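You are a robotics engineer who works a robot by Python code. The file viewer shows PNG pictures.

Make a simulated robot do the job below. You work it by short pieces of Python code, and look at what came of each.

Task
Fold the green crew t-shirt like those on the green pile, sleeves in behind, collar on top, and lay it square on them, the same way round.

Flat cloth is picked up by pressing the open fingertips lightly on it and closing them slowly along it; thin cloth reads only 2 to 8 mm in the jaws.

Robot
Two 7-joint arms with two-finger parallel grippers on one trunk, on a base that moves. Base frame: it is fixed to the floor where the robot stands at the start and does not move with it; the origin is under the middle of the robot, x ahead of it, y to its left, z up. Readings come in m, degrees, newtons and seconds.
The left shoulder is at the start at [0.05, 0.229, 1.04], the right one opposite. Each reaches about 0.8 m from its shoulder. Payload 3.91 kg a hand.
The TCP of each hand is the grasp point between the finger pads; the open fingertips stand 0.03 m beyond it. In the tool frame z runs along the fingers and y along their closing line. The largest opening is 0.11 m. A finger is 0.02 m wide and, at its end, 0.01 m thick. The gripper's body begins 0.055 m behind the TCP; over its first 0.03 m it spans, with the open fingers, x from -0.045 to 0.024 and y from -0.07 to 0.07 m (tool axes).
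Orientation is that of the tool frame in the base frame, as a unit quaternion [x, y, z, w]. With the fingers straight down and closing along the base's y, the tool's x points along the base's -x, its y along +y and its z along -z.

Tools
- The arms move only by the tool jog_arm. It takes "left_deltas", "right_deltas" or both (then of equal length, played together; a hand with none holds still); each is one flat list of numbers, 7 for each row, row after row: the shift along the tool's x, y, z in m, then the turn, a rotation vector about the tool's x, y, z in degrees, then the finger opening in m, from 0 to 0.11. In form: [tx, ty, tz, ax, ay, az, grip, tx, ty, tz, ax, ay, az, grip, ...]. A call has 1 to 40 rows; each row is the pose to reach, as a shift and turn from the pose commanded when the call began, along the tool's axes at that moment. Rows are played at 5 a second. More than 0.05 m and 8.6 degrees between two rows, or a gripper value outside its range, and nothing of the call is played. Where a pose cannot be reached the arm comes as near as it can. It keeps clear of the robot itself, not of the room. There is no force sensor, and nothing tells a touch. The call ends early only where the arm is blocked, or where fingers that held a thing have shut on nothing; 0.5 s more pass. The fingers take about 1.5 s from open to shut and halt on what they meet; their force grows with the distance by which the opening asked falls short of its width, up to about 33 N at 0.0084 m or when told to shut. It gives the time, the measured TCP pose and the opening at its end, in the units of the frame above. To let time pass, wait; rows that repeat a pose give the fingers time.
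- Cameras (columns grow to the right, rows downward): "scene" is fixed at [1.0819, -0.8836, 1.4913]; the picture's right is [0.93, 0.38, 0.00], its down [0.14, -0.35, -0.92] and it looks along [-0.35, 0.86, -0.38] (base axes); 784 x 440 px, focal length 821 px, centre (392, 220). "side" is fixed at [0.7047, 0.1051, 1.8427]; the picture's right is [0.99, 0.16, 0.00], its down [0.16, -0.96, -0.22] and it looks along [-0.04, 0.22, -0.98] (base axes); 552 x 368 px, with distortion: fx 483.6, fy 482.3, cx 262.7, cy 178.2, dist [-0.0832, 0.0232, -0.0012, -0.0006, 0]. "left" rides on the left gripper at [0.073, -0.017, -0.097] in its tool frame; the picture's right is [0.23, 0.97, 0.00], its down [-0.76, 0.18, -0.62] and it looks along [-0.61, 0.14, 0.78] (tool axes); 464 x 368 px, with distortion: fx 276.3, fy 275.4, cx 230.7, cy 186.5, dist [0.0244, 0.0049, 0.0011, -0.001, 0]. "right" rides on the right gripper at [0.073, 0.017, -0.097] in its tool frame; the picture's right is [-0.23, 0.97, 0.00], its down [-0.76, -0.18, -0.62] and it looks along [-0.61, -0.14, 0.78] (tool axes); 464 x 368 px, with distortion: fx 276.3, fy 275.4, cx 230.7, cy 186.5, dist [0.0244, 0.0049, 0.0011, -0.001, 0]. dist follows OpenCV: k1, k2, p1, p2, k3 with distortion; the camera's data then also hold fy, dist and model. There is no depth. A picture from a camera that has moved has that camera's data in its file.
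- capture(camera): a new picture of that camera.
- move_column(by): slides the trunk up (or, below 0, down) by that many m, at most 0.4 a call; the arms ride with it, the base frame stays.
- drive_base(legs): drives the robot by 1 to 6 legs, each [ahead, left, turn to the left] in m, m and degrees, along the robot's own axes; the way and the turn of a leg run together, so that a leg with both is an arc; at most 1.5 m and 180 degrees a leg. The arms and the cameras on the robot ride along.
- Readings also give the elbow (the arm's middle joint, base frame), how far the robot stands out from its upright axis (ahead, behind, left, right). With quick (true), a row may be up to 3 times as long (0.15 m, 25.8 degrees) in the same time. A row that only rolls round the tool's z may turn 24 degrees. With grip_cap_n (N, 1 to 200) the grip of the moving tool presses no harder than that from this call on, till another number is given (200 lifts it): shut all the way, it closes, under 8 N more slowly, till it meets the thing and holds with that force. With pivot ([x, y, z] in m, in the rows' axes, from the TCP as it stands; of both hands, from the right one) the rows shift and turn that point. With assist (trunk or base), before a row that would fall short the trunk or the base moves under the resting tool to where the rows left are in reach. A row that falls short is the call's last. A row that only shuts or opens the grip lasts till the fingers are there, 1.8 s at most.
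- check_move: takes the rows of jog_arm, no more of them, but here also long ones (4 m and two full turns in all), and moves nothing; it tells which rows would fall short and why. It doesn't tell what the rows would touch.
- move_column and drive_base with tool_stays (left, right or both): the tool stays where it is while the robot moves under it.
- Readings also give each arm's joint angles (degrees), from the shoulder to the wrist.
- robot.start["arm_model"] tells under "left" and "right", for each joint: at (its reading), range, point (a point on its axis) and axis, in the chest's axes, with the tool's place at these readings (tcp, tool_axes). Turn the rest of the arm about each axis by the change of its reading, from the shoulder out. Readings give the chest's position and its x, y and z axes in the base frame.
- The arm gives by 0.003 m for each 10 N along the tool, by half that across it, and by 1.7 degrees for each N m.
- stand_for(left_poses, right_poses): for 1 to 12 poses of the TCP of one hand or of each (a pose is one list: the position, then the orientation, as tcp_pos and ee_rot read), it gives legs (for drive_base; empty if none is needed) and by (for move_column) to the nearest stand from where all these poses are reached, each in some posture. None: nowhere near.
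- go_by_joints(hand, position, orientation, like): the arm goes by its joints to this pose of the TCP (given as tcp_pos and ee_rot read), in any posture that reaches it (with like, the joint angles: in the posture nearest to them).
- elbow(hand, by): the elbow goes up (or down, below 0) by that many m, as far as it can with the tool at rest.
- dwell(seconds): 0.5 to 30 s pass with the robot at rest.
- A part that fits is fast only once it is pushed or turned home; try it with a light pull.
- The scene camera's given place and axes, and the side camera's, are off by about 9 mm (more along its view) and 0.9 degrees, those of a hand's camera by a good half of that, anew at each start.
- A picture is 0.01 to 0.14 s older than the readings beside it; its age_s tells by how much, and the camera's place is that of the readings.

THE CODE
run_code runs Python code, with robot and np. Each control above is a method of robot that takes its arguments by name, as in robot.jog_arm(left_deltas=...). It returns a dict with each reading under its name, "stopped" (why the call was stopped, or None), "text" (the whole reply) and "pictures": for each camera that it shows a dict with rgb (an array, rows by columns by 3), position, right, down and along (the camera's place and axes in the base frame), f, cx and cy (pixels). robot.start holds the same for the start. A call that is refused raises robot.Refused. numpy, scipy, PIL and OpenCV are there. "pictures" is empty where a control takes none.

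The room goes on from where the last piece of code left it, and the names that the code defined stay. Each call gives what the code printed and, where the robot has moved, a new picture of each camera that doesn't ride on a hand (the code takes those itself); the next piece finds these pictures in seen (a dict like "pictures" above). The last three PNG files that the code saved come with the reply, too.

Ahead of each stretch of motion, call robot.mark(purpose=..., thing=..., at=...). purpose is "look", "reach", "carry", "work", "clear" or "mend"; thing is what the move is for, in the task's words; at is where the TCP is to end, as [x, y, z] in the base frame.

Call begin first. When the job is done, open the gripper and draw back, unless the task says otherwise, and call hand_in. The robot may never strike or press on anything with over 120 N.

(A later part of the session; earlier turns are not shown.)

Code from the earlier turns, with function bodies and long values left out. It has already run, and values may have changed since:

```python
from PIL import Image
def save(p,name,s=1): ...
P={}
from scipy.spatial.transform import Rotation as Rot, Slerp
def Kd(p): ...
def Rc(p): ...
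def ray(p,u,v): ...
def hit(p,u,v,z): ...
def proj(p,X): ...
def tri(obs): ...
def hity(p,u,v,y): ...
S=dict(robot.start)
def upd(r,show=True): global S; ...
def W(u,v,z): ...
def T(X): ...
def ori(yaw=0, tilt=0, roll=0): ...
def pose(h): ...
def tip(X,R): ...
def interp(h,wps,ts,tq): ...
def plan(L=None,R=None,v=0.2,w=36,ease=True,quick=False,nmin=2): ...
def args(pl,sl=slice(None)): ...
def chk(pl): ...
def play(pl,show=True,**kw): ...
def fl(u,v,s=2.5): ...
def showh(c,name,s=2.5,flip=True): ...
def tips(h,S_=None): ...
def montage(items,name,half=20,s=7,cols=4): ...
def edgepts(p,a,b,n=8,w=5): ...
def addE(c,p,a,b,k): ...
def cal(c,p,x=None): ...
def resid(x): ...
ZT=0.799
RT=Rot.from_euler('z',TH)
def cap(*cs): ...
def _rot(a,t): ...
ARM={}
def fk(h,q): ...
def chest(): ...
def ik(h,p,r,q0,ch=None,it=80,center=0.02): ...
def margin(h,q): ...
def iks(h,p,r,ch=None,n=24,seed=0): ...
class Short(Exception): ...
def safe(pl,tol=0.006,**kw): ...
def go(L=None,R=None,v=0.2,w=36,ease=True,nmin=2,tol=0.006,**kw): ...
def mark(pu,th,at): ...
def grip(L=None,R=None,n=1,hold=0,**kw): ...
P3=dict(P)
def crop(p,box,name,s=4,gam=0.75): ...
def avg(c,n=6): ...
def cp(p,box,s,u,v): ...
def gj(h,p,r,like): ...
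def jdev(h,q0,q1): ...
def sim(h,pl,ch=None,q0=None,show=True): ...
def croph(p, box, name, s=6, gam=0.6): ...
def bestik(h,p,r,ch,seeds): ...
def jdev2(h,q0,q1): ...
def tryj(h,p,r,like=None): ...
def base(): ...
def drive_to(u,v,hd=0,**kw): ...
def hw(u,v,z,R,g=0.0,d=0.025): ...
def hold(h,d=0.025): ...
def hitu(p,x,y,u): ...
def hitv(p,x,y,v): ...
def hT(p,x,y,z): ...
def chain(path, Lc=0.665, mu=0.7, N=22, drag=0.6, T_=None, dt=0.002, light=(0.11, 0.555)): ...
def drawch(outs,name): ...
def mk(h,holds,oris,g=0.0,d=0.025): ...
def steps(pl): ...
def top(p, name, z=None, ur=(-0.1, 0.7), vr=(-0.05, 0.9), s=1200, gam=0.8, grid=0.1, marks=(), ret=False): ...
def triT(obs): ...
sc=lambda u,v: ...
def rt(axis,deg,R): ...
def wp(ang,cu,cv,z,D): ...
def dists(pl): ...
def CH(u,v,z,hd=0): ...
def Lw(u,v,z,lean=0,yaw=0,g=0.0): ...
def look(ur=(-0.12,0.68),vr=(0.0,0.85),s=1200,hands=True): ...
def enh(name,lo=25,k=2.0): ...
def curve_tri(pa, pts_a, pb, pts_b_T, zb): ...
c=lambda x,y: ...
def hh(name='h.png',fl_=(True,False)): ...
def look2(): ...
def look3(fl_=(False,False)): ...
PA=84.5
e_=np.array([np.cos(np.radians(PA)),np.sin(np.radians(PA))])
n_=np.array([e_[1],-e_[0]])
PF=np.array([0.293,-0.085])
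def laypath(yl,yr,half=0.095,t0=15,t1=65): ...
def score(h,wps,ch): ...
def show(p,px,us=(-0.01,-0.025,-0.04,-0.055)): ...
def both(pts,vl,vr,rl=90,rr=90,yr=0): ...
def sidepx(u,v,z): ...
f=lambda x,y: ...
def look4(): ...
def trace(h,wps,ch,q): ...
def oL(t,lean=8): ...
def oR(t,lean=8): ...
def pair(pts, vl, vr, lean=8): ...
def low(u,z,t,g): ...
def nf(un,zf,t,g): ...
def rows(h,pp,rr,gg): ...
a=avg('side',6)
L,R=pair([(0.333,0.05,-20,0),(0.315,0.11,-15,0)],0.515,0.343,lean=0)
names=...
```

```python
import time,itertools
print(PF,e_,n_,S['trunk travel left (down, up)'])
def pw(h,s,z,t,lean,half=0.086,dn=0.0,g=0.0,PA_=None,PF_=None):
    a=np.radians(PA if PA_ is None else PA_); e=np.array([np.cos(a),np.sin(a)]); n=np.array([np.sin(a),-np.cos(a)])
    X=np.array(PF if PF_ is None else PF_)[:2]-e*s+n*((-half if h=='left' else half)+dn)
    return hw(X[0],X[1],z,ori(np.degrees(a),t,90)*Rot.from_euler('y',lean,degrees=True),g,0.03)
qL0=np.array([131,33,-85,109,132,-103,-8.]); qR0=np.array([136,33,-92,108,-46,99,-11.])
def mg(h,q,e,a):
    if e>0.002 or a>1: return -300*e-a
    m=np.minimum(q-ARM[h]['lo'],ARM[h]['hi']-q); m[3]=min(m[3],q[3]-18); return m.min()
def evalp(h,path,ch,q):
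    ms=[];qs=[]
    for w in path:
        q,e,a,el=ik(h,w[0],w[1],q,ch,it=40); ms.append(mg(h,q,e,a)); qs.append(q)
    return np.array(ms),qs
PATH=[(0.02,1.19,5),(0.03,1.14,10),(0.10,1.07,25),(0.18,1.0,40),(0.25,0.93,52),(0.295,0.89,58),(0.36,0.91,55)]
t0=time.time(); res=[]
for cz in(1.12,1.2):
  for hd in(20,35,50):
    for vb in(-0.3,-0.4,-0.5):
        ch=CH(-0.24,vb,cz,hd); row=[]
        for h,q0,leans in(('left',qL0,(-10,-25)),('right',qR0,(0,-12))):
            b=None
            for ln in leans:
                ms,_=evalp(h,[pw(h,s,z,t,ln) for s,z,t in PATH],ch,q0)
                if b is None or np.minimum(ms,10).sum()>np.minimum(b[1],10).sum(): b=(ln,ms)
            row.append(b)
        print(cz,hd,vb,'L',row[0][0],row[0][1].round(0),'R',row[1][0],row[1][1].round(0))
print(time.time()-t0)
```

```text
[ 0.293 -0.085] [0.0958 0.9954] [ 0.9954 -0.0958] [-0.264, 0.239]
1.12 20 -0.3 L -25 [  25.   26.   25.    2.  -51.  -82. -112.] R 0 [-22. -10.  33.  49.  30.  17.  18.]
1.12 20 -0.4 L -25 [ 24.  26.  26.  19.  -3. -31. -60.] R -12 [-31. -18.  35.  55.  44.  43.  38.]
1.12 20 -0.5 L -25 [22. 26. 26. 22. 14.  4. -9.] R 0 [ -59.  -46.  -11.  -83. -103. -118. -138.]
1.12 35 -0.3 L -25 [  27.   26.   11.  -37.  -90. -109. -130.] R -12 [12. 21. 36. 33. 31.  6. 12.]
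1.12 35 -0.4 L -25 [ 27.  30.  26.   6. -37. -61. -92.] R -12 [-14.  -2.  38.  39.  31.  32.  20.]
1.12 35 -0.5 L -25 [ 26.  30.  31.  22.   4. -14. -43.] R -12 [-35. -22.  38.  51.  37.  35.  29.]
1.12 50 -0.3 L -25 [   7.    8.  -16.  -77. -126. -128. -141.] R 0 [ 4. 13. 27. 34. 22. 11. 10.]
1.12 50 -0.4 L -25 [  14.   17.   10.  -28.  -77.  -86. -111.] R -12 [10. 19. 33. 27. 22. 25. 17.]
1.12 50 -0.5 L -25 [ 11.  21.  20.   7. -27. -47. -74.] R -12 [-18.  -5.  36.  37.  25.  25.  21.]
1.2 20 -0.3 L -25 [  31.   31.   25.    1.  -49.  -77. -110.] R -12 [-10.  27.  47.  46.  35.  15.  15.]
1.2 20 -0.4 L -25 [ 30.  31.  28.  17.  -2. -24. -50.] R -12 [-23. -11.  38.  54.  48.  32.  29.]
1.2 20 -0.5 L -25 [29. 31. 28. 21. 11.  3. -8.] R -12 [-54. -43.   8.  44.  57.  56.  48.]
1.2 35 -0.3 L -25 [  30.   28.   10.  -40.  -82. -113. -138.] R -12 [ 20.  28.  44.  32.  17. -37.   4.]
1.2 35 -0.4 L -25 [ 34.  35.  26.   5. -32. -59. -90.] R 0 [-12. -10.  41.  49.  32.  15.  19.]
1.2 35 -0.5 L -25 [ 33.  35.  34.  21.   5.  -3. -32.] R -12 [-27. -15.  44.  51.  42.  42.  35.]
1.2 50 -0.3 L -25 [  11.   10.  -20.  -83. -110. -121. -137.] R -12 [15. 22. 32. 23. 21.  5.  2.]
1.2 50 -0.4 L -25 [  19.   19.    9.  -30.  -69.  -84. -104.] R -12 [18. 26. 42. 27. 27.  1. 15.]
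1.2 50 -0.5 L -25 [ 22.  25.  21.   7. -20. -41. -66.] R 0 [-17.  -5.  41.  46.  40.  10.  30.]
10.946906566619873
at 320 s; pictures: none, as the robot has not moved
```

```python
PATH=[(0.02,1.19,5),(0.03,1.14,10),(0.10,1.07,25),(0.14,1.035,32),(0.18,1.0,40),(0.25,0.93,50),(0.295,0.89,55),(0.36,0.91,50)]
def evali(h,path,ch,q0):
    # start from the middle pose and go both ways
    m=3; q,e,a,el=ik(h,path[m][0],path[m][1],q0,ch,it=60)
    a1,q1=evalp(h,path[m::-1],ch,q); a2,q2=evalp(h,path[m+1:],ch,q)
    return np.r_[a1[::-1],a2],q1[::-1]+q2
for cz,ub,hd,vb in[(1.2,-0.23,0,-0.2),(1.2,-0.23,0,-0.35),(1.2,-0.23,0,-0.5),(1.2,-0.23,10,-0.3),(1.2,-0.23,10,-0.45),(1.2,-0.23,10,-0.55),(1.2,-0.23,20,-0.33),(1.2,-0.23,20,-0.45),(1.2,-0.23,20,-0.56),(1.2,-0.23,30,-0.36),(1.2,-0.23,30,-0.56)]:
    ch=CH(ub,vb,cz,hd); out=''
    for h,q0,leans in(('left',qL0,(-20,-35)),('right',qR0,(0,-15))):
        for ln in leans:
            ms,qs=evali(h,[pw(h,s,z,t,ln) for s,z,t in PATH],ch,q0); out+='\n    %s %d %s  %s %s'%(h[0],ln,ms.round(0),qs[1].round(0),qs[6].round(0))
    print(cz,ub,hd,vb,out)
```

```text
1.2 -0.23 0 -0.2 
    l -20 [  23.   25.   22.   14.    2.  -55.  -94. -123.]  [123.  28. -99. 112.  98. -90.  74.] [  61.  -22. -104.   30.   34. -114.   59.]
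    l -35 [  23.   20.   24.   14.    3.  -39.  -71. -106.]  [124.  31. -99. 124.  83. -88.  83.] [  52.  -22.  -98.   42.    8. -114.   53.]
    r 0 [-20.  -9.  34.  36.  29.  10.  -3.  -3.]  [ 105.  -14.  -86.   20.  -77.   96. -137.] [  49.   32.  -36.   54.  -79.   81. -171.]
    r -15 [-23.  15.  42.  52.  45.  22.   7.   6.]  [ 107.   -8.  -91.   41.  -83.   84. -124.] [  39.   41.  -39.   74.  -79.   58. -165.]
1.2 -0.23 0 -0.35 
    l -20 [ 17.  20.  21.  21.  18.   7.  -8. -31.]  [122.  56. -97. 120.  92. -95.  55.] [  81.  -22. -120.   69.   69. -114.   79.]
    l -35 [ 17.  11.  10.  15.  18.   8.  -2. -20.]  [117.  63. -93. 133.  78. -90.  60.] [  82.  -22. -124.   81.   59. -114.   85.]
    r 0 [-68. -58.  -3.  21.  33.  23.  11.  14.]  [ 105.  -15.  -84.   20.  -78.   91. -125.] [  52.   23.  -52.   61.  -78.   64. -161.]
    r -15 [-70. -55.  15.  29.  40.  45.  27.  27.]  [ 106.  -18.  -88.   20.  -86.   83. -122.] [  53.   34.  -67.   79.  -83.   38. -145.]
1.2 -0.23 0 -0.5 
    l -20 [12. 17. 15. 14. 14. 13.  9. 10.]  [113.  78. -87. 114.  86. -98.  27.] [  93.   -4. -130.  101.   72. -106.   92.]
    l -35 [25. 19.  5.  3.  6.  9.  6.  8.]  [ 99.  88. -74. 125.  79. -85.  28.] [  92.   -3. -134.  110.   58. -109.   98.]
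    r 0 [-125. -119.  -79.  -57.  -23.   22.   18.   26.]  [ 104.  -22.  -85.    3.  -78.   87. -122.] [  59.    6.  -65.   51.  -79.   52. -154.]
    r -15 [-129. -120.  -56.  -23.   12.   30.   38.   48.]  [ 105.  -16.  -89.   20.  -89.   81. -109.] [  65.   15.  -85.   70.  -92.   26. -125.]
1.2 -0.23 10 -0.3 
    l -20 [ 24.  26.  25.  21.   8. -26. -57. -87.]  [120.  34. -97. 110.  94. -89.  58.] [  64.  -22. -109.   50.   40. -114.   62.]
    l -35 [ 25.  21.  23.  23.  10. -13. -31. -62.]  [117.  40. -95. 123.  78. -84.  66.] [  57.  -22. -106.   62.   17. -114.   56.]
    r 0 [-22. -11.  36.  46.  43.  24.  11.  13.]  [ 105.  -13.  -87.   22.  -77.   94. -127.] [  40.   42.  -40.   74.  -76.   65. -161.]
    r -15 [-23.   9.  41.  53.  51.  43.  22.  22.]  [ 106.  -14.  -91.   28.  -86.   86. -121.] [  40.   53.  -54.   90.  -78.   37. -150.]
1.2 -0.23 10 -0.45 
    l -20 [21. 24. 23. 22. 20. 12.  4. -6.]  [115.  56. -94. 110.  89. -91.  35.] [  86.  -18. -123.   84.   66. -111.   80.]
    l -35 [29. 22. 13. 14. 17. 10.  3.  1.]  [107.  66. -86. 122.  77. -82.  38.] [  85.  -15. -126.   95.   51. -112.   84.]
    r 0 [-67. -58. -15.  19.  34.  37.  24.  28.]  [ 104.  -22.  -85.    4.  -80.   90. -125.] [  52.   29.  -59.   72.  -80.   50. -148.]
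    r -15 [-78. -71.   9.  26.  39.  54.  55.  50.]  [ 105.  -22.  -89.    3.  -89.   83. -122.] [  64.   38.  -86.   86.  -96.   21. -117.]
1.2 -0.23 10 -0.55 
    l -20 [19. 23. 22. 19. 16. 13.  9. 10.]  [110.  66. -89. 102.  86. -92.  17.] [  91.   -3. -128.  100.   63. -106.   84.]
    l -35 [30. 31. 15. 11. 12.  6.  5.  8.]  [ 98.  76. -76. 113.  79. -79.  18.] [  87.    2. -129.  110.   42. -110.   86.]
    r 0 [-105.  -96.  -56.  -33.  -21. -194. -180. -120.]  [ 102.  -22.  -85.    3.  -80.   86. -119.] [ 121.  -22.  -76.    3.  -74.  112. -171.]
    r -15 [-111. -103.  -52.  -23.   18.   37.   45.   55.]  [ 103.  -15.  -90.   20.  -91.   81. -106.] [  67.   22.  -89.   76. -109.   21. -100.]
1.2 -0.23 20 -0.33 
    l -20 [ 27.  29.  27.  17.   5. -36. -62. -88.]  [116.  26. -95. 102.  93. -86.  49.] [  57.  -22. -104.   53.   23. -114.   52.]
    l -35 [ 33.  28.  28.  21.   8. -17. -35. -75.]  [113.  33. -92. 116.  77. -80.  57.] [  39.  -22.  -94.   64.  -18. -114.   35.]
    r 0 [-14.  -3.  39.  48.  51.  29.  15.  17.]  [ 105.  -16.  -88.    3.  -80.   97. -134.] [  28.   54.  -34.   85.  -72.   56. -157.]
    r -15 [-2. 23. 46. 50. 43. 41. 28. 24.]  [ 107.    0.  -93.   43.  -86.   86. -110.] [  36.   67.  -57.   99.  -75.   24. -144.]
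1.2 -0.23 20 -0.45 
    l -20 [ 25.  28.  27.  25.  21.   6.  -6. -29.]  [113.  42. -93. 100.  90. -87.  31.] [  76.  -22. -116.   75.   50. -114.   67.]
    l -35 [ 34.  31.  22.  22.  20.   9.   1. -11.]  [106.  51. -87. 113.  77. -78.  36.] [  76.  -19. -119.   89.   35. -114.   70.]
    r 0 [-39. -27.  17.  39.  51.  43.  29.  31.]  [ 104.  -22.  -86.    3.  -80.   92. -126.] [  46.   45.  -56.   83.  -78.   44. -143.]
    r -15 [-34. -23.  29.  42.  54.  47.  47.  40.]  [ 105.  -15.  -91.   22.  -90.   84. -112.] [  59.   53.  -82.   97. -109.   19. -103.]
1.2 -0.23 20 -0.56 
    l -20 [24. 28. 27. 24. 20. 14.  8.  7.]  [108.  51. -90.  91.  87. -87.  13.] [  87.   -9. -123.   93.   54. -107.   73.]
    l -35 [34. 39. 24. 20. 19.  8.  4.  6.]  [ 98.  61. -79. 103.  79. -76.  15.] [  79.    1. -120.  104.   28. -111.   69.]
    r 0 [ -72.  -61.  -19.   -1. -120. -157. -160. -138.]  [ 102.  -22.  -84.    3.  -83.   87. -119.] [ 111.  -22.  -79.    3.  -78.   97. -171.]
    r -15 [-77. -67. -18.  18.  34.  43.  39.  44.]  [ 102.  -14.  -90.   20.  -93.   82. -106.] [  59.   35.  -79.   87. -125.   25.  -88.]
1.2 -0.23 30 -0.36 
    l -20 [ 28.  31.  24.  13.   1. -45. -66. -97.]  [113.  17. -92.  92.  92. -84.  39.] [  42.  -22.  -96.   55.   -5. -114.   35.]
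    l -35 [ 37.  37.  30.  18.   6. -20. -42. -75.]  [109.  25. -89. 107.  77. -76.  47.] [  27.  -22.  -89.   66.  -37. -109.   23.]
    r 0 [-8. 11. 40. 49. 48. 32. 15. 19.]  [ 106.    5.  -91.   29.  -77.   95. -118.] [  13.   67.  -27.   94.  -63.   44. -157.]
    r -15 [12. 28. 44. 43. 35. 33. 30. 11.]  [ 108.   12.  -95.   54.  -87.   87. -102.] [  28.   80.  -58.  106.  -71.   12. -142.]
1.2 -0.23 30 -0.56 
    l -20 [26. 30. 31. 28. 23. 14.  6.  1.]  [106.  35. -88.  80.  88. -85.   8.] [  79.  -15. -117.   85.   41. -109.   61.]
    l -35 [37. 41. 33. 29. 24. 12.  5.  1.]  [ 97.  44. -79.  93.  79. -74.  12.] [  67.   -3. -109.   97.   11. -110.   50.]
    r 0 [-51. -40.  -6.  29.  49.  58.  44.  48.]  [ 102.  -12.  -86.   20.  -84.   88. -111.] [  53.   47.  -69.   85.  -83.   31. -128.]
    r -15 [-44. -33.  16.  37.  50.  34.  31.  37.]  [ 103.  -22.  -90.    3.  -93.   83. -116.] [  47.   48.  -66.   97. -133.   28.  -83.]
at 320 s; pictures: none, as the robot has not moved
```

```python
L,R=pair([(0.275,0.19,-7,0),(0.215,0.275,2,0),(0.175,0.33,8,0),(0.17,0.355,10,0)],0.515,0.343,lean=0)
pl=plan(L,R,v=0.11); _=sim('left',pl); _=sim('right',pl)
mark('carry','folded green t-shirt',L[-1][0])
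safe(pl,0.012)
cap('left','right','scene','side'); hh(fl_=(False,False)); crop(avg('scene',4),(420,60,680,380),'sc.png',3.2,0.55)
```

```text
0 [ 105.   15. -100.   62.  115. -101.  -43.] 0.0 0.0 [0.83 0.7  1.12]
4 [ 115.   21.  -96.   77.  117. -101.  -33.] 0.0 0.0 [0.81 0.74 1.17]
8 [ 127.   26.  -93.   89.  122. -102.  -24.] 0.0 0.0 [0.77 0.76 1.22]
12 [ 137.   27.  -89.   91.  125. -106.  -20.] 0.0 0.0 [0.73 0.77 1.25]
13 [ 138.   26.  -89.   90.  125. -106.  -20.] 0.0 0.0 [0.73 0.77 1.26]
0 [ 104.   14. -100.   60.  -64.  102.  -43.] 0.0 0.0 [0.77 0.13 1.12]
4 [ 120.   20. -104.   77.  -57.   97.  -35.] 0.0 0.0 [0.73 0.1  1.19]
8 [ 132.   25. -100.   89.  -54.   98.  -27.] 0.0 0.0 [0.69 0.08 1.23]
12 [142.  26. -95.  91. -52. 102. -22.] 0.0 0.0 [0.65 0.08 1.27]
13 [142.  26. -95.  90. -51. 103. -23.] 0.0 0.0 [0.65 0.08 1.27]
t 322.8 stopped None base [0.4545, 0.4484, -5.5] chest [0.4559, 0.4464, 1.044] out [0.42, 0.3, 0.41, 0.41]
  left [0.833, 0.4957, 1.1833] [0.739, 0.668, 0.06, 0.062] open 0.0068 q [138.3, 26.1, -89.5, 90.5, 125.5, -106.2, -20.5] el [0.7298, 0.7682, 1.2591]
  right [0.8136, 0.3239, 1.1826] [0.739, 0.668, 0.061, 0.065] open 0.0068 q [139.9, 26.7, -91.4, 91.5, -53.4, 104.5, -20.6] el [0.655, 0.075, 1.263]
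  err left [ 0.0005 -0.0003 -0.0002] 0.4 T [0.1653 0.5148 1.1833]
  err right [-0.0017 -0.0009 -0.0009] 0.3 T [0.1632 0.3419 1.1826]
   ["left joints allow a turn about the tool's z of: [150.0, -210.0]", "right joints allow a turn about the tool's z of: [210.0, -150.0]"]
at 324 s; pictures: scene, side, h.png, sc.png
```

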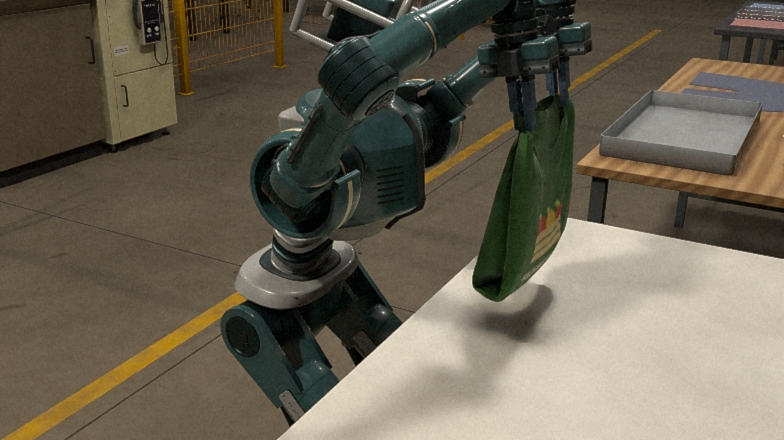

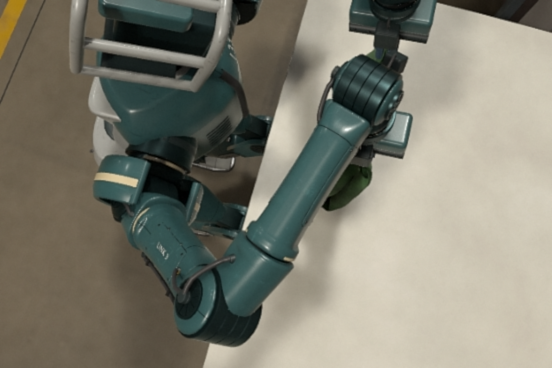

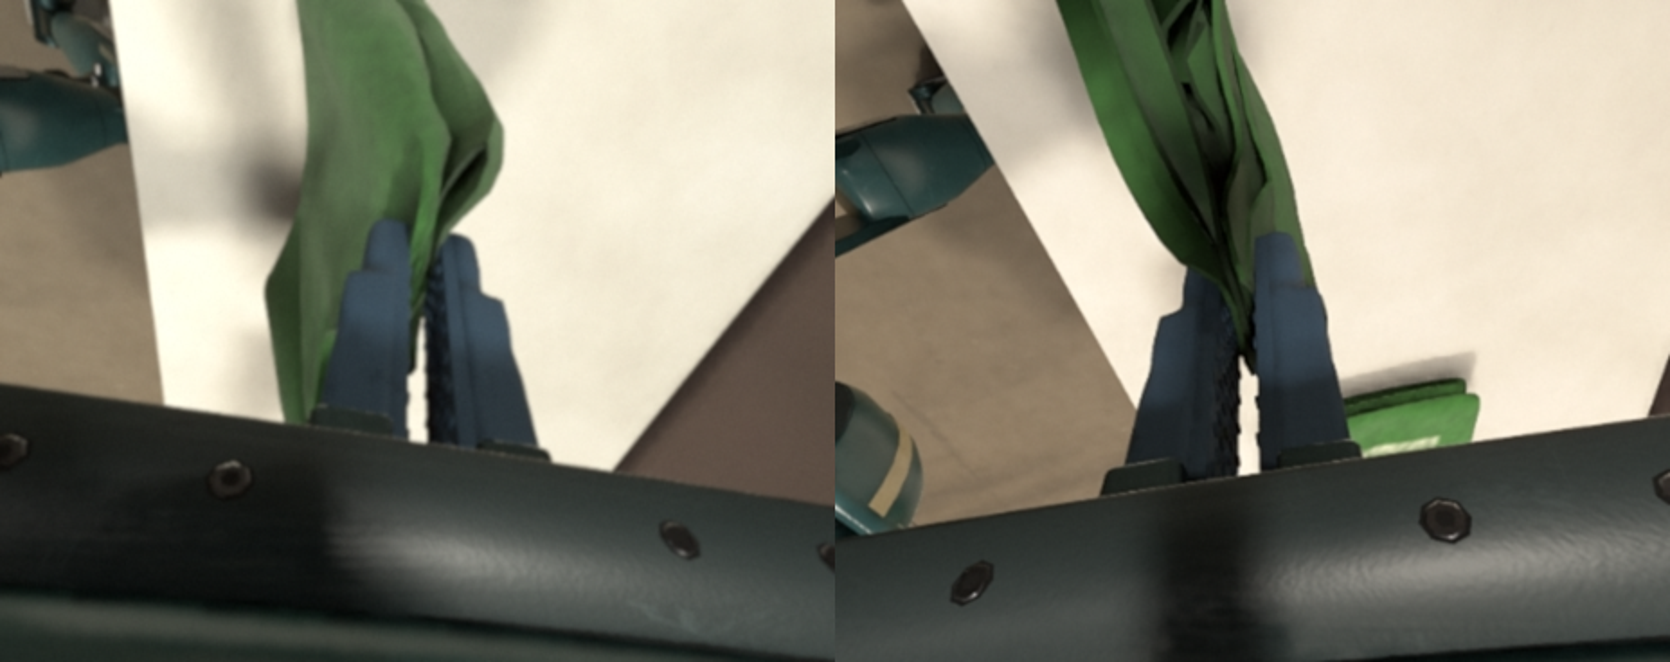

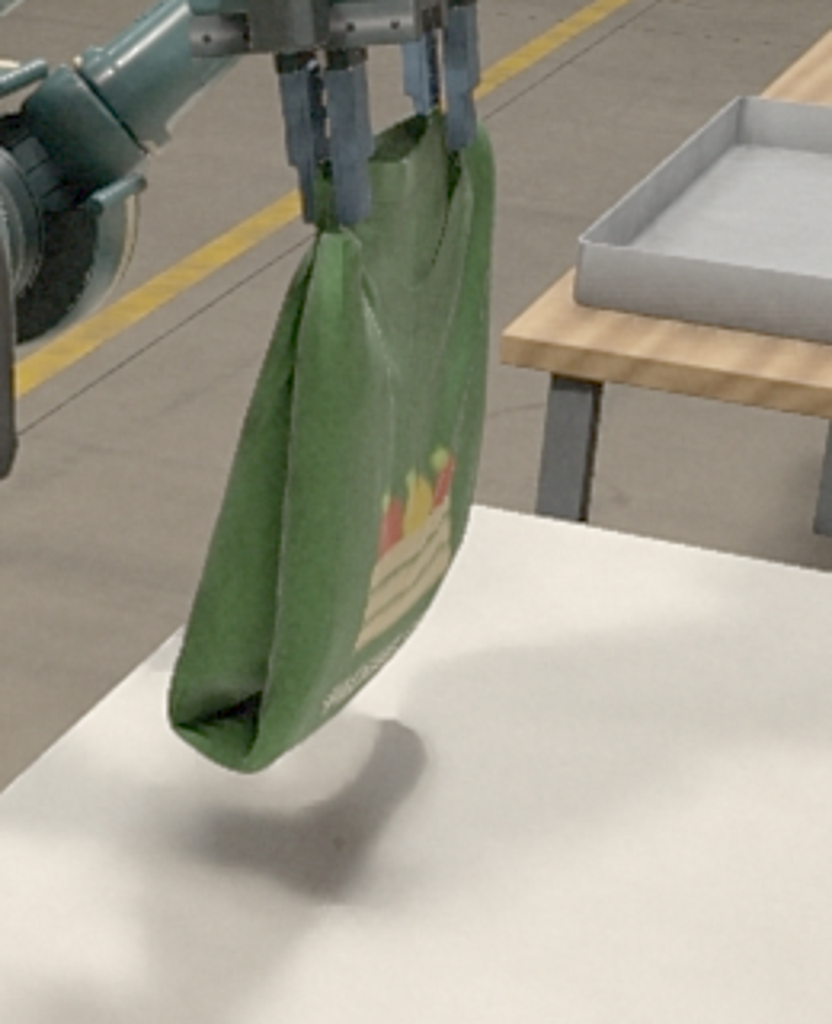

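```python
p=P['scene']
for nm,(x,y),v in[('bottom',(245,770),0.305),('hem-side corner',(172,722),0.305),('text r',(328,705),0.35),('text l',(410,640),0.51),('R tip',(335,224),0.343),('shoulder corner',(322,235),0.31),('basket bottom r',(360,650),0.36)]:
    print(nm,np.round(hitv(p,420+x/3.2,60+y/3.2,v),3))
print(hold('right',.03))
mark('carry','folded green t-shirt to the green pile',W(0.125,0.25,1.18))
drive_to(-0.245,0.165,0)
cap('left','right'); hh(fl_=(False,False)); P20={k:P[k] for k in P}
```

```text
bottom [0.159 0.305 0.873]
hem-side corner [0.118 0.305 0.89 ]
text r [0.186 0.35  0.897]
text l [0.18  0.51  0.869]
R tip [0.171 0.343 1.152]
shoulder corner [0.176 0.31  1.155]
basket bottom r [0.197 0.36  0.927]
[0.1685 0.342  1.1531]
t 327.6 stopped None base [0.3865, 0.1918, -5.8] chest [0.3897, 0.1904, 1.044] out [0.42, 0.3, 0.41, 0.41]
  left [0.7665, 0.2387, 1.1833] [0.74, 0.667, 0.06, 0.062] open 0.0068 q [138.3, 26.1, -89.5, 90.5, 125.5, -106.1, -20.5] el [0.6638, 0.5121, 1.2589]
  right [0.7472, 0.0669, 1.1823] [0.74, 0.667, 0.062, 0.066] open 0.0068 q [139.9, 26.7, -91.4, 91.5, -53.5, 104.5, -20.6] el [0.588, -0.1819, 1.262]
base now (array([-0.2453,  0.1667,  1.044 ]), np.float64(-0.03817675840028645))
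at 328 s; pictures: scene, side, h.png
```

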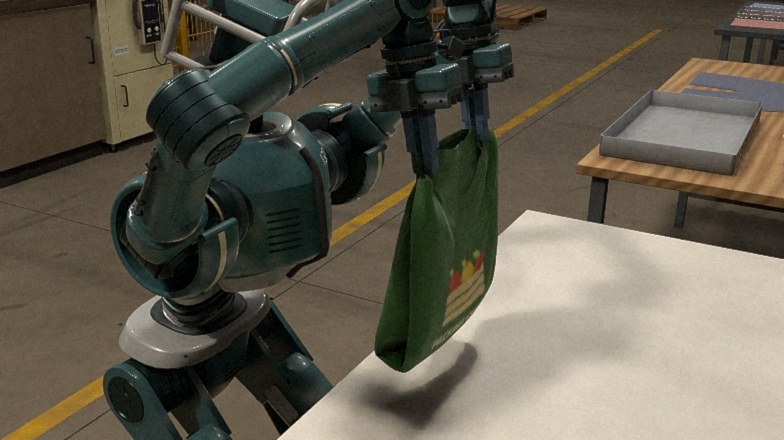

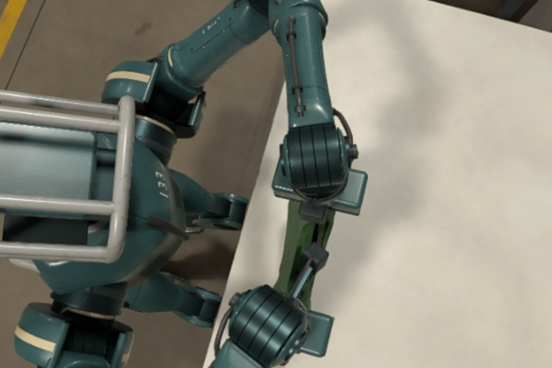

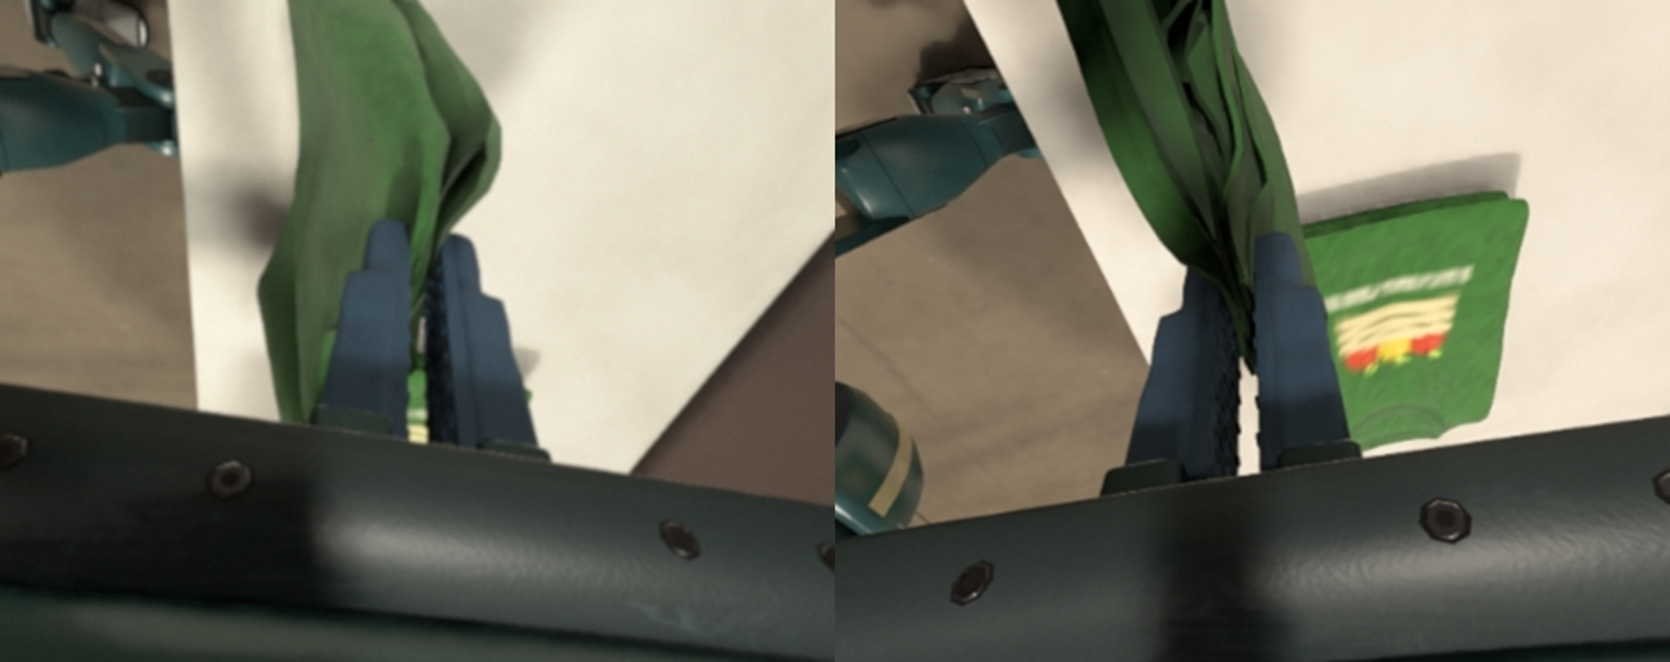

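```python
P20['scene']=avg('scene',6); P20['right']=avg('right',5)
crop(P20['scene'],(350,100,530,390),'sc.png',4,0.5)
top(P20['right'],'t.png',0.858,(0.05,0.5),(-0.5,0.0),s=2000,gam=0.7,grid=0.05)
crop(P20['right'],(250,70,400,270),'a.png',5,0.7)
print(T(P20['right']['position']))
```

```text
[0.1228 0.1501 1.2769]
at 328 s; pictures: sc.png, t.png, a.png
```

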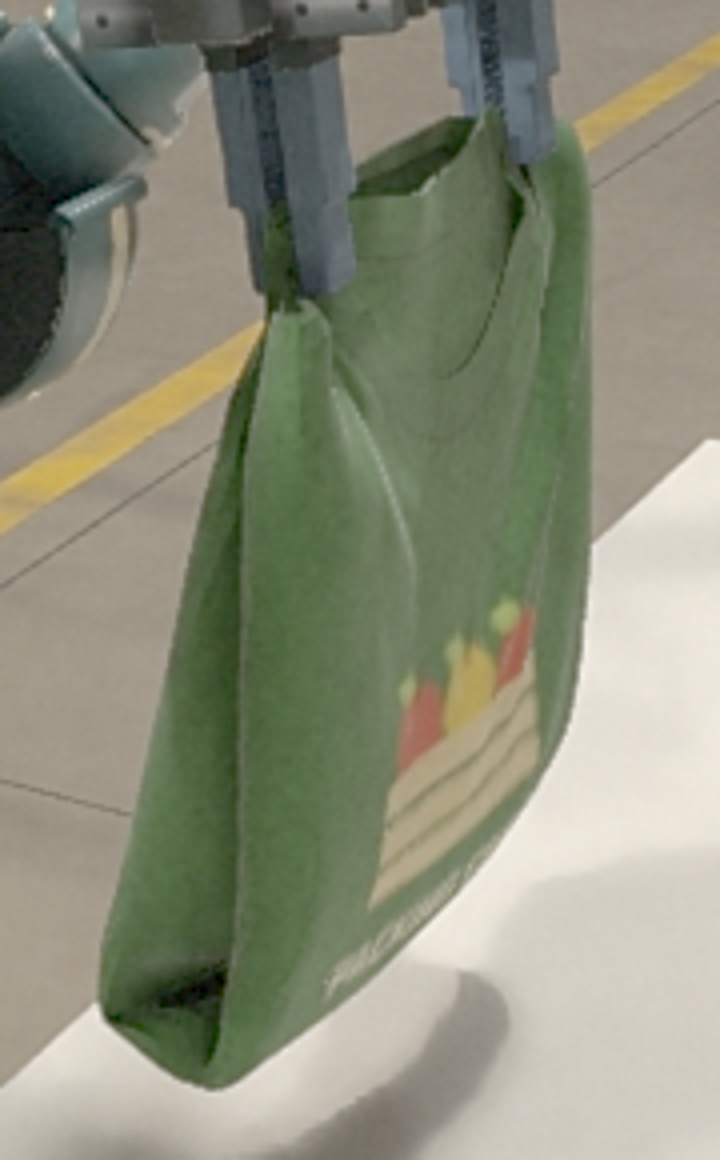

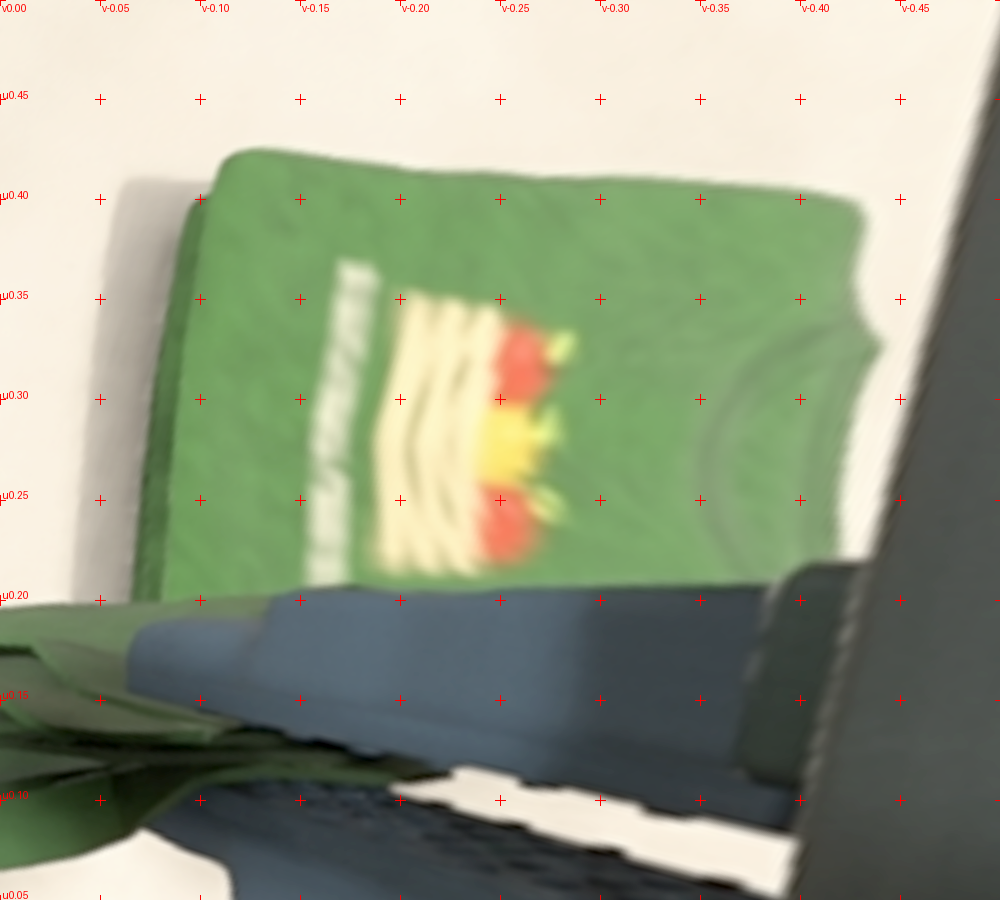

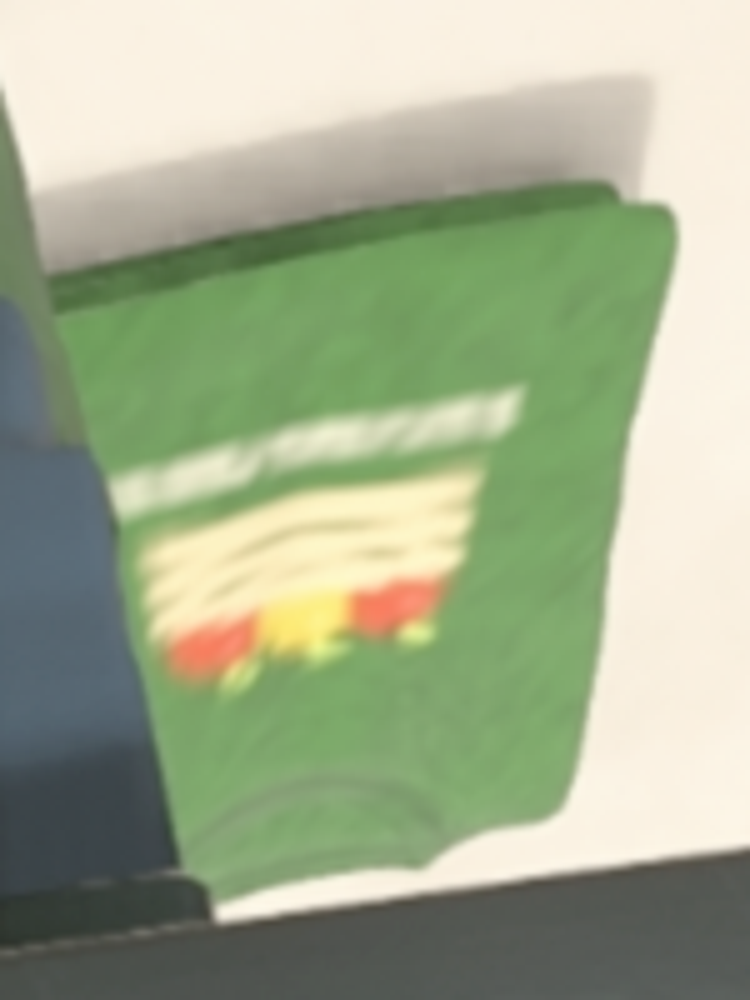

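```python
p2=P20['scene']; p1=dict(p2); sh=np.array([0.7472,0.0669,1.1823])-np.array([0.8136,0.3239,1.1826]); p1['position']=np.array(p2['position'])+sh
for nm,a,b in[('red r',(392,522),(420,725)),('yellow',(416,492),(468,690)),('red l',(443,478),(515,650)),('basket br',(360,650),(372,905)),('text start',(325,705),(325,985)),('bottom r',(245,770),(218,1088)),('hem corner',(172,722),(103,1010)),('R fingertip',(353,224),(325,292))]:
    X,e=tri([(p1,420+a[0]/3.2,60+a[1]/3.2),(p2,350+b[0]/4,100+b[1]/4)]); print(nm,T(X).round(3),e)
print(hold('right',.03),hold('left',.03))
for nm,(x,y),v in[('red r',(420,725),0.125),('yellow',(468,690),0.167),('red l',(515,650),0.207),('neck front low',(440,438),0.167),('neck back top',(420,192),0.167),('hem top',(415,145),0.167),('text start',(325,985),0.085),('bottom r',(218,1088),0.04),('bottom l',(570,735),0.295),('sh r',(290,312),0.05),('sh l',(565,122),0.285)]:
    print(nm,np.round(hitv(p2,350+x/4,100+y/4,v),3))
```

```text
red r [0.162 0.115 0.991] [array([0.5, 0.7]), array([-0.5, -0.8])]
yellow [0.169 0.138 0.999] [array([1.4, 1.9]), array([-1.6, -2.3])]
red l [0.165 0.195 0.988] [array([0.6, 0.8]), array([-0.7, -1. ])]
basket br [0.157 0.095 0.928] [array([0., 0.]), array([-0., -0.])]
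text start [0.144 0.087 0.897] [array([0.2, 0.2]), array([-0.2, -0.2])]
bottom r [0.113 0.064 0.86 ] [array([1. , 1.2]), array([-1.1, -1.5])]
hem corner [0.075 0.051 0.885] [array([0.2, 0.3]), array([-0.3, -0.4])]
R fingertip [0.143 0.068 1.157] [array([-0.1, -0.3]), array([0.2, 0.4])]
[0.1282 0.0796 1.1528] [0.13   0.2526 1.1537]
red r [0.159 0.125 0.985]
yellow [0.16  0.167 0.981]
red l [0.161 0.207 0.981]
neck front low [0.144 0.167 1.075]
neck back top [0.132 0.167 1.163]
hem top [0.129 0.167 1.179]
text start [0.145 0.085 0.898]
bottom r [0.127 0.04  0.875]
bottom l [0.154 0.295 0.907]
sh r [0.139 0.05  1.156]
sh l [0.138 0.285 1.16 ]
at 328 s; pictures: none, as the robot has not moved
```

```python
cap('side'); p=P['side']; b=base()[0]
for x,y in[(248,212),(232,192),(228,228),(218,300),(195,325),(212,325)]:
    print([ (hT(p,x,y,z)-b)[:2].round(2) for z in(0.1,0.25)])
crop(p,(60,120,300,368),'a.png',4,0.55)
ims=[]
for nm in['P0','P1','P2','P3','P4','P5']:
    Q=globals()[nm]
    print(nm,{k:(T(v['position']).round(2),RT.inv().apply(v['along']).round(2)) for k,v in Q.items() if k in('left','right')})
    ims.append(np.vstack([Q[k]['rgb'] if k in Q else np.zeros((368,464,3),'uint8') for k in('left','right')]))
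Image.fromarray((255*(np.hstack(ims[:4])/255.)**0.6).astype('uint8')).save('b.png')
```

```text
[array([0.2 , 0.21]), array([0.21, 0.19])]
[array([0.12, 0.27]), array([0.14, 0.24])]
[array([0.14, 0.14]), array([0.16, 0.12])]
[array([ 0.18, -0.12]), array([ 0.19, -0.12])]
[array([ 0.13, -0.23]), array([ 0.14, -0.21])]
[array([ 0.19, -0.21]), array([ 0.2, -0.2])]
P0 {'left': (array([-0.36,  0.26,  1.25]), array([ 0.6 ,  0.21, -0.78])), 'right': (array([-0.27, -0.06,  1.26]), array([ 0.62, -0.07, -0.78]))}
P1 {'left': (array([-0.08,  0.31,  1.37]), array([ 0.61,  0.15, -0.78])), 'right': (array([-0.03, -0.03,  1.38]), array([ 0.61, -0.13, -0.78]))}
P2 {'left': (array([0.04, 0.27, 0.96]), array([ 0.88,  0.15, -0.45])), 'right': (array([-0.03, -0.03,  1.38]), array([ 0.61, -0.13, -0.78]))}
P3 {'left': (array([0.05, 0.33, 1.31]), array([ 0.99, -0.03,  0.14])), 'right': (array([-0.03, -0.03,  1.5 ]), array([ 0.61, -0.13, -0.78]))}
P4 {'left': (array([0.02, 0.34, 1.62]), array([ 0.84, -0.  ,  0.54])), 'right': (array([-0.03, -0.03,  1.5 ]), array([ 0.61, -0.13, -0.78]))}
P5 {'left': (array([0.02, 0.34, 1.62]), array([ 0.84, -0.  ,  0.54])), 'right': (array([-0.11,  0.16,  1.31]), array([0.88, 0.44, 0.19]))}
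at 328 s; pictures: a.png, b.png
```

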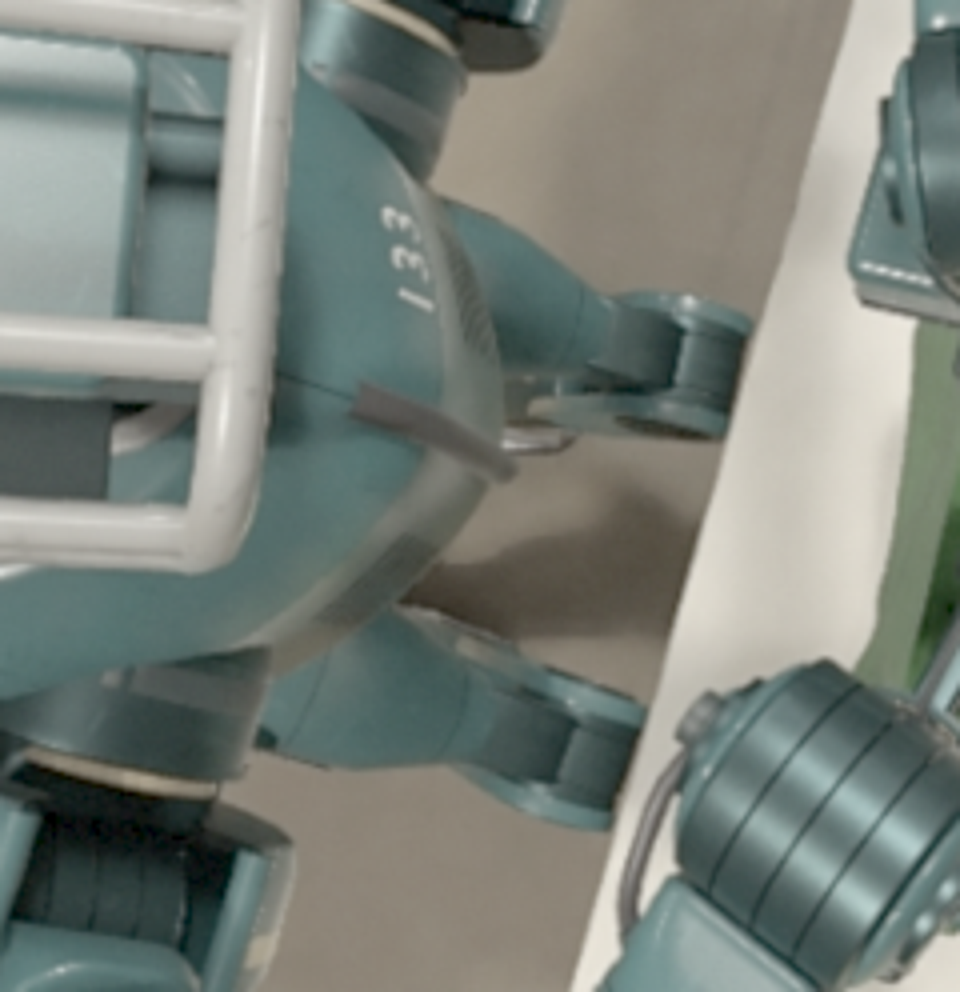

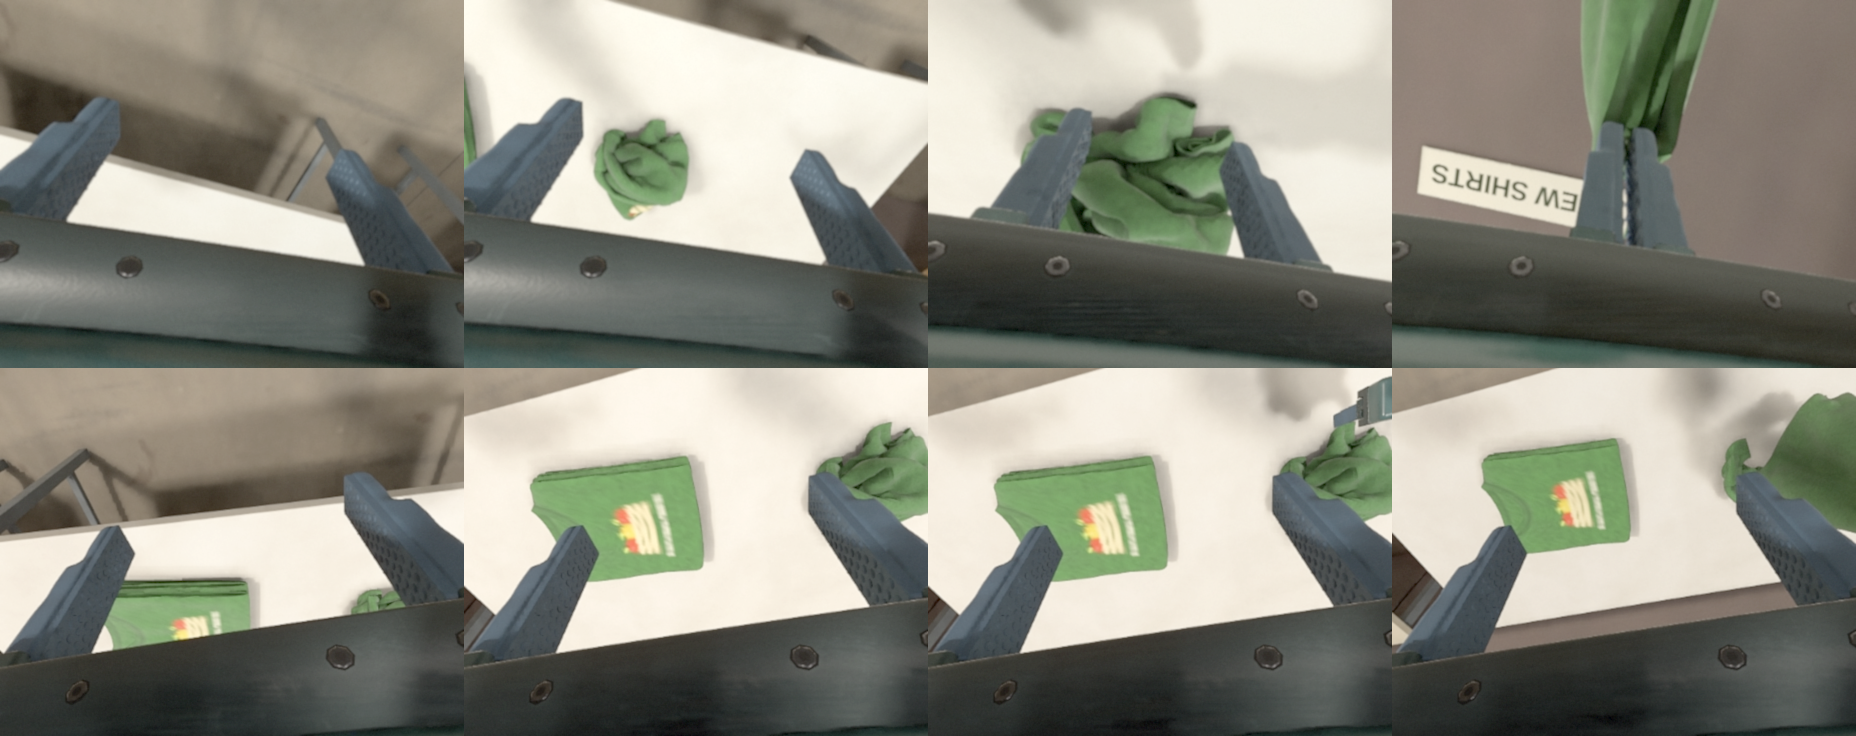

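```python
PF=np.array([0.289,-0.084]); PA=84.3; a_=np.radians(PA); e_=np.array([np.cos(a_),np.sin(a_)]); n_=np.array([np.sin(a_),-np.cos(a_)])
SA=(-0.222,-0.245,20); SA2=(SA[0]-0.125*e_[0],SA[1]-0.125*e_[1],20); SB=(-0.225,-0.55,15)
def show(path,st,ql,qr,cz=1.2):
    ch=CH(st[0],st[1],cz,st[2])
    for s,z,t,ll,lr in path:
        w=pw('left',s,z,t,ll); ql,e,a,el=ik('left',w[0],w[1],ql,ch,it=60); ml=mg('left',ql,e,a); eL=T(el)
        w=pw('right',s,z,t,lr); qr,e,a,el=ik('right',w[0],w[1],qr,ch,it=60); mr=mg('right',qr,e,a)
        print((s,z,t),'L',ml.round(0),ql.round(0),eL.round(2),'R',mr.round(0),qr.round(0),T(el).round(2))
    return ql,qr
ql,qr=show([(-0.045,1.185,14,-14,-12),(-0.035,1.125,18,-14,-12)],SA,qL0,qR0)
ql,qr=show([(0.09,1.125,18,-14,-12),(0.135,1.085,26,-17,-12),(0.17,1.04,32,-20,-12)],SA2,ql,qr)
ql,qr=show([(0.17,1.04,32,-20,-12),(0.225,0.975,40,-18,-8),(0.265,0.925,46,-15,-4),(0.285,0.90,48,-15,0),(0.35,0.91,45,-15,0),(0.33,0.9,20,-15,0)],SB,ql,qr)
```

```text
(-0.045, 1.185, 14) L 22.0 [124.  19. -97.  92. 102. -93.  44.] [-0.05  0.15  1.37] R 25.0 [ 112.    3.  -93.   43.  -80.   87. -112.] [ 0.17 -0.34  1.31]
(-0.035, 1.125, 18) L 25.0 [ 119.   16. -101.   98.   96.  -90.   51.] [-0.03  0.14  1.35] R 36.0 [ 105.   13.  -92.   60.  -85.   78. -104.] [ 0.2  -0.39  1.28]
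(0.09, 1.125, 18) L 25.0 [ 119.   16. -101.   98.   96.  -90.   51.] [-0.04  0.02  1.35] R 36.0 [ 105.   13.  -92.   60.  -85.   78. -104.] [ 0.19 -0.51  1.28]
(0.135, 1.085, 26) L 25.0 [ 118.    6. -105.  101.   90.  -90.   62.] [-0.01 -0.03  1.34] R 46.0 [ 98.  28. -89.  80. -91.  69. -98.] [ 0.2  -0.59  1.24]
(0.17, 1.04, 32) L 19.0 [ 114.   -4. -108.  100.   83.  -92.   70.] [ 0.01 -0.08  1.32] R 53.0 [ 90.  39. -86.  91. -96.  61. -97.] [ 0.19 -0.65  1.2 ]
(0.17, 1.04, 32) L 22.0 [ 110.   36. -109.  120.   67.  -93.   57.] [-0.04 -0.09  1.28] R 20.0 [  92.   -3.  -88.   50.  -93.   59. -102.] [ 0.17 -0.64  1.21]
(0.225, 0.975, 40) L 19.0 [ 106.   17. -119.  115.   66.  -96.   72.] [ 0.03 -0.17  1.27] R 36.0 [  82.   13.  -87.   68.  -97.   47. -102.] [ 0.19 -0.73  1.16]
(0.265, 0.925, 46) L 16.0 [  99.    3. -123.  105.   68.  -99.   78.] [ 0.06 -0.24  1.24] R 44.0 [  71.   21.  -83.   73.  -93.   41. -113.] [ 0.18 -0.78  1.11]
(0.285, 0.9, 48) L 13.0 [  94.   -2. -123.  100.   66. -102.   79.] [ 0.07 -0.26  1.21] R 46.0 [  65.   23.  -76.   70.  -87.   43. -126.] [ 0.17 -0.79  1.08]
(0.35, 0.91, 45) L 12.0 [  95.  -11. -120.   95.   72. -102.   81.] [ 0.07 -0.31  1.21] R 48.0 [  64.   34.  -75.   81.  -88.   47. -124.] [ 0.16 -0.85  1.09]
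(0.33, 0.9, 20) L 27.0 [  90.   12. -109.  108.   65.  -88.   77.] [ 0.05 -0.19  1.19] R 41.0 [  78.   18.  -88.   67.  -92.   66. -112.] [ 0.19 -0.76  1.14]
at 328 s; pictures: none, as the robot has not moved
```

```python
mark('carry','folded green t-shirt to the green pile',pw('left',-0.045,1.185,14,-14)[0])
upd(robot.move_column(by=0.156))
def rel(w,st,cz=None):
    c,Rc_=chest(); c2,R2=CH(st[0],st[1],c[2] if cz is None else cz,st[2]); D=Rc_*R2.inv()
    D=Rot.from_euler('z',D.as_euler('zyx')[0]); return (c+D.apply(w[0]-c2),D*w[1],w[2])
def swing(wl,wr,n=5):
    # both hands as one rigid pair of fingertips, turning about their middle
    f=lambda p,r:p+r.apply([0,0,0.03])
    (pl_,rl),(pr_,rr_)=pose('left'),pose('right')
    a0,b0,a1,b1=f(pl_,rl),f(pr_,rr_),f(*wl[:2]),f(*wr[:2]); d0=a0-b0; d1=a1-b1
    th=np.arctan2(np.cross(d0,d1)[2],d0[:2]@d1[:2]); L=[];R=[]
    for k in np.arange(1,n+1)/n:
        c=(1-k)*(a0+b0)/2+k*(a1+b1)/2; Z=Rot.from_euler('z',th*k); Zb=Rot.from_euler('z',-th)
        d=Z.apply((1-k)*d0+k*Zb.apply(d1))
        for out,r0,r1,sg in((L,rl,wl[1],1),(R,rr_,wr[1],-1)):
            r=Z*Slerp([0,1],Rot.concatenate([r0,Zb*r1]))(k); out.append((c+sg*d/2-r.apply([0,0,0.03]),r,0.0))
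    return L,R
L,R=swing(rel(pw('left',-0.045,1.19,14,-14),SA),rel(pw('right',-0.045,1.19,14,-12),SA))
pl=plan(L,R,v=0.14,w=26); chk(pl); _=sim('left',pl); _=sim('right',pl)
```

```text
t 330.7 stopped None base [0.3864, 0.1916, -5.8] chest [0.3898, 0.1899, 1.1998] out [0.42, 0.3, 0.41, 0.41]
  left [0.7669, 0.2384, 1.3378] [0.74, 0.667, 0.059, 0.063] open 0.0068 q [138.1, 26.1, -89.5, 90.6, 125.4, -106.1, -20.4] el [0.665, 0.512, 1.414]
  right [0.7475, 0.0668, 1.3371] [0.74, 0.667, 0.061, 0.066] open 0.0068 q [139.8, 26.7, -91.4, 91.7, -53.5, 104.4, -20.5] el [0.588, -0.1818, 1.418]
check 13 rows: every row is in reach
0 [ 138.   26.  -90.   91.  125. -105.  -18.] 0.0 0.0 [0.67 0.51 1.41]
4 [ 133.   28.  -92.   95.  118. -100.    4.] 0.0 0.0 [0.68 0.52 1.39]
8 [129.  24. -95.  96. 110. -95.  27.] 0.0 0.0 [0.7  0.5  1.38]
12 [125.  19. -97.  92. 103. -93.  43.] 0.0 0.0 [0.72 0.47 1.37]
0 [140.  26. -94.  91. -54. 103. -25.] 0.0 0.0 [ 0.59 -0.18  1.42]
4 [132.  20. -99.  79. -63.  96. -56.] 0.0 0.0 [ 0.63 -0.15  1.4 ]
8 [121.  12. -98.  61. -72.  90. -87.] 0.0 0.0 [ 0.68 -0.11  1.36]
12 [ 113.    2.  -94.   42.  -78.   87. -113.] 0.0 0.0 [ 0.7  -0.06  1.32]
at 331 s; pictures: scene, side
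```

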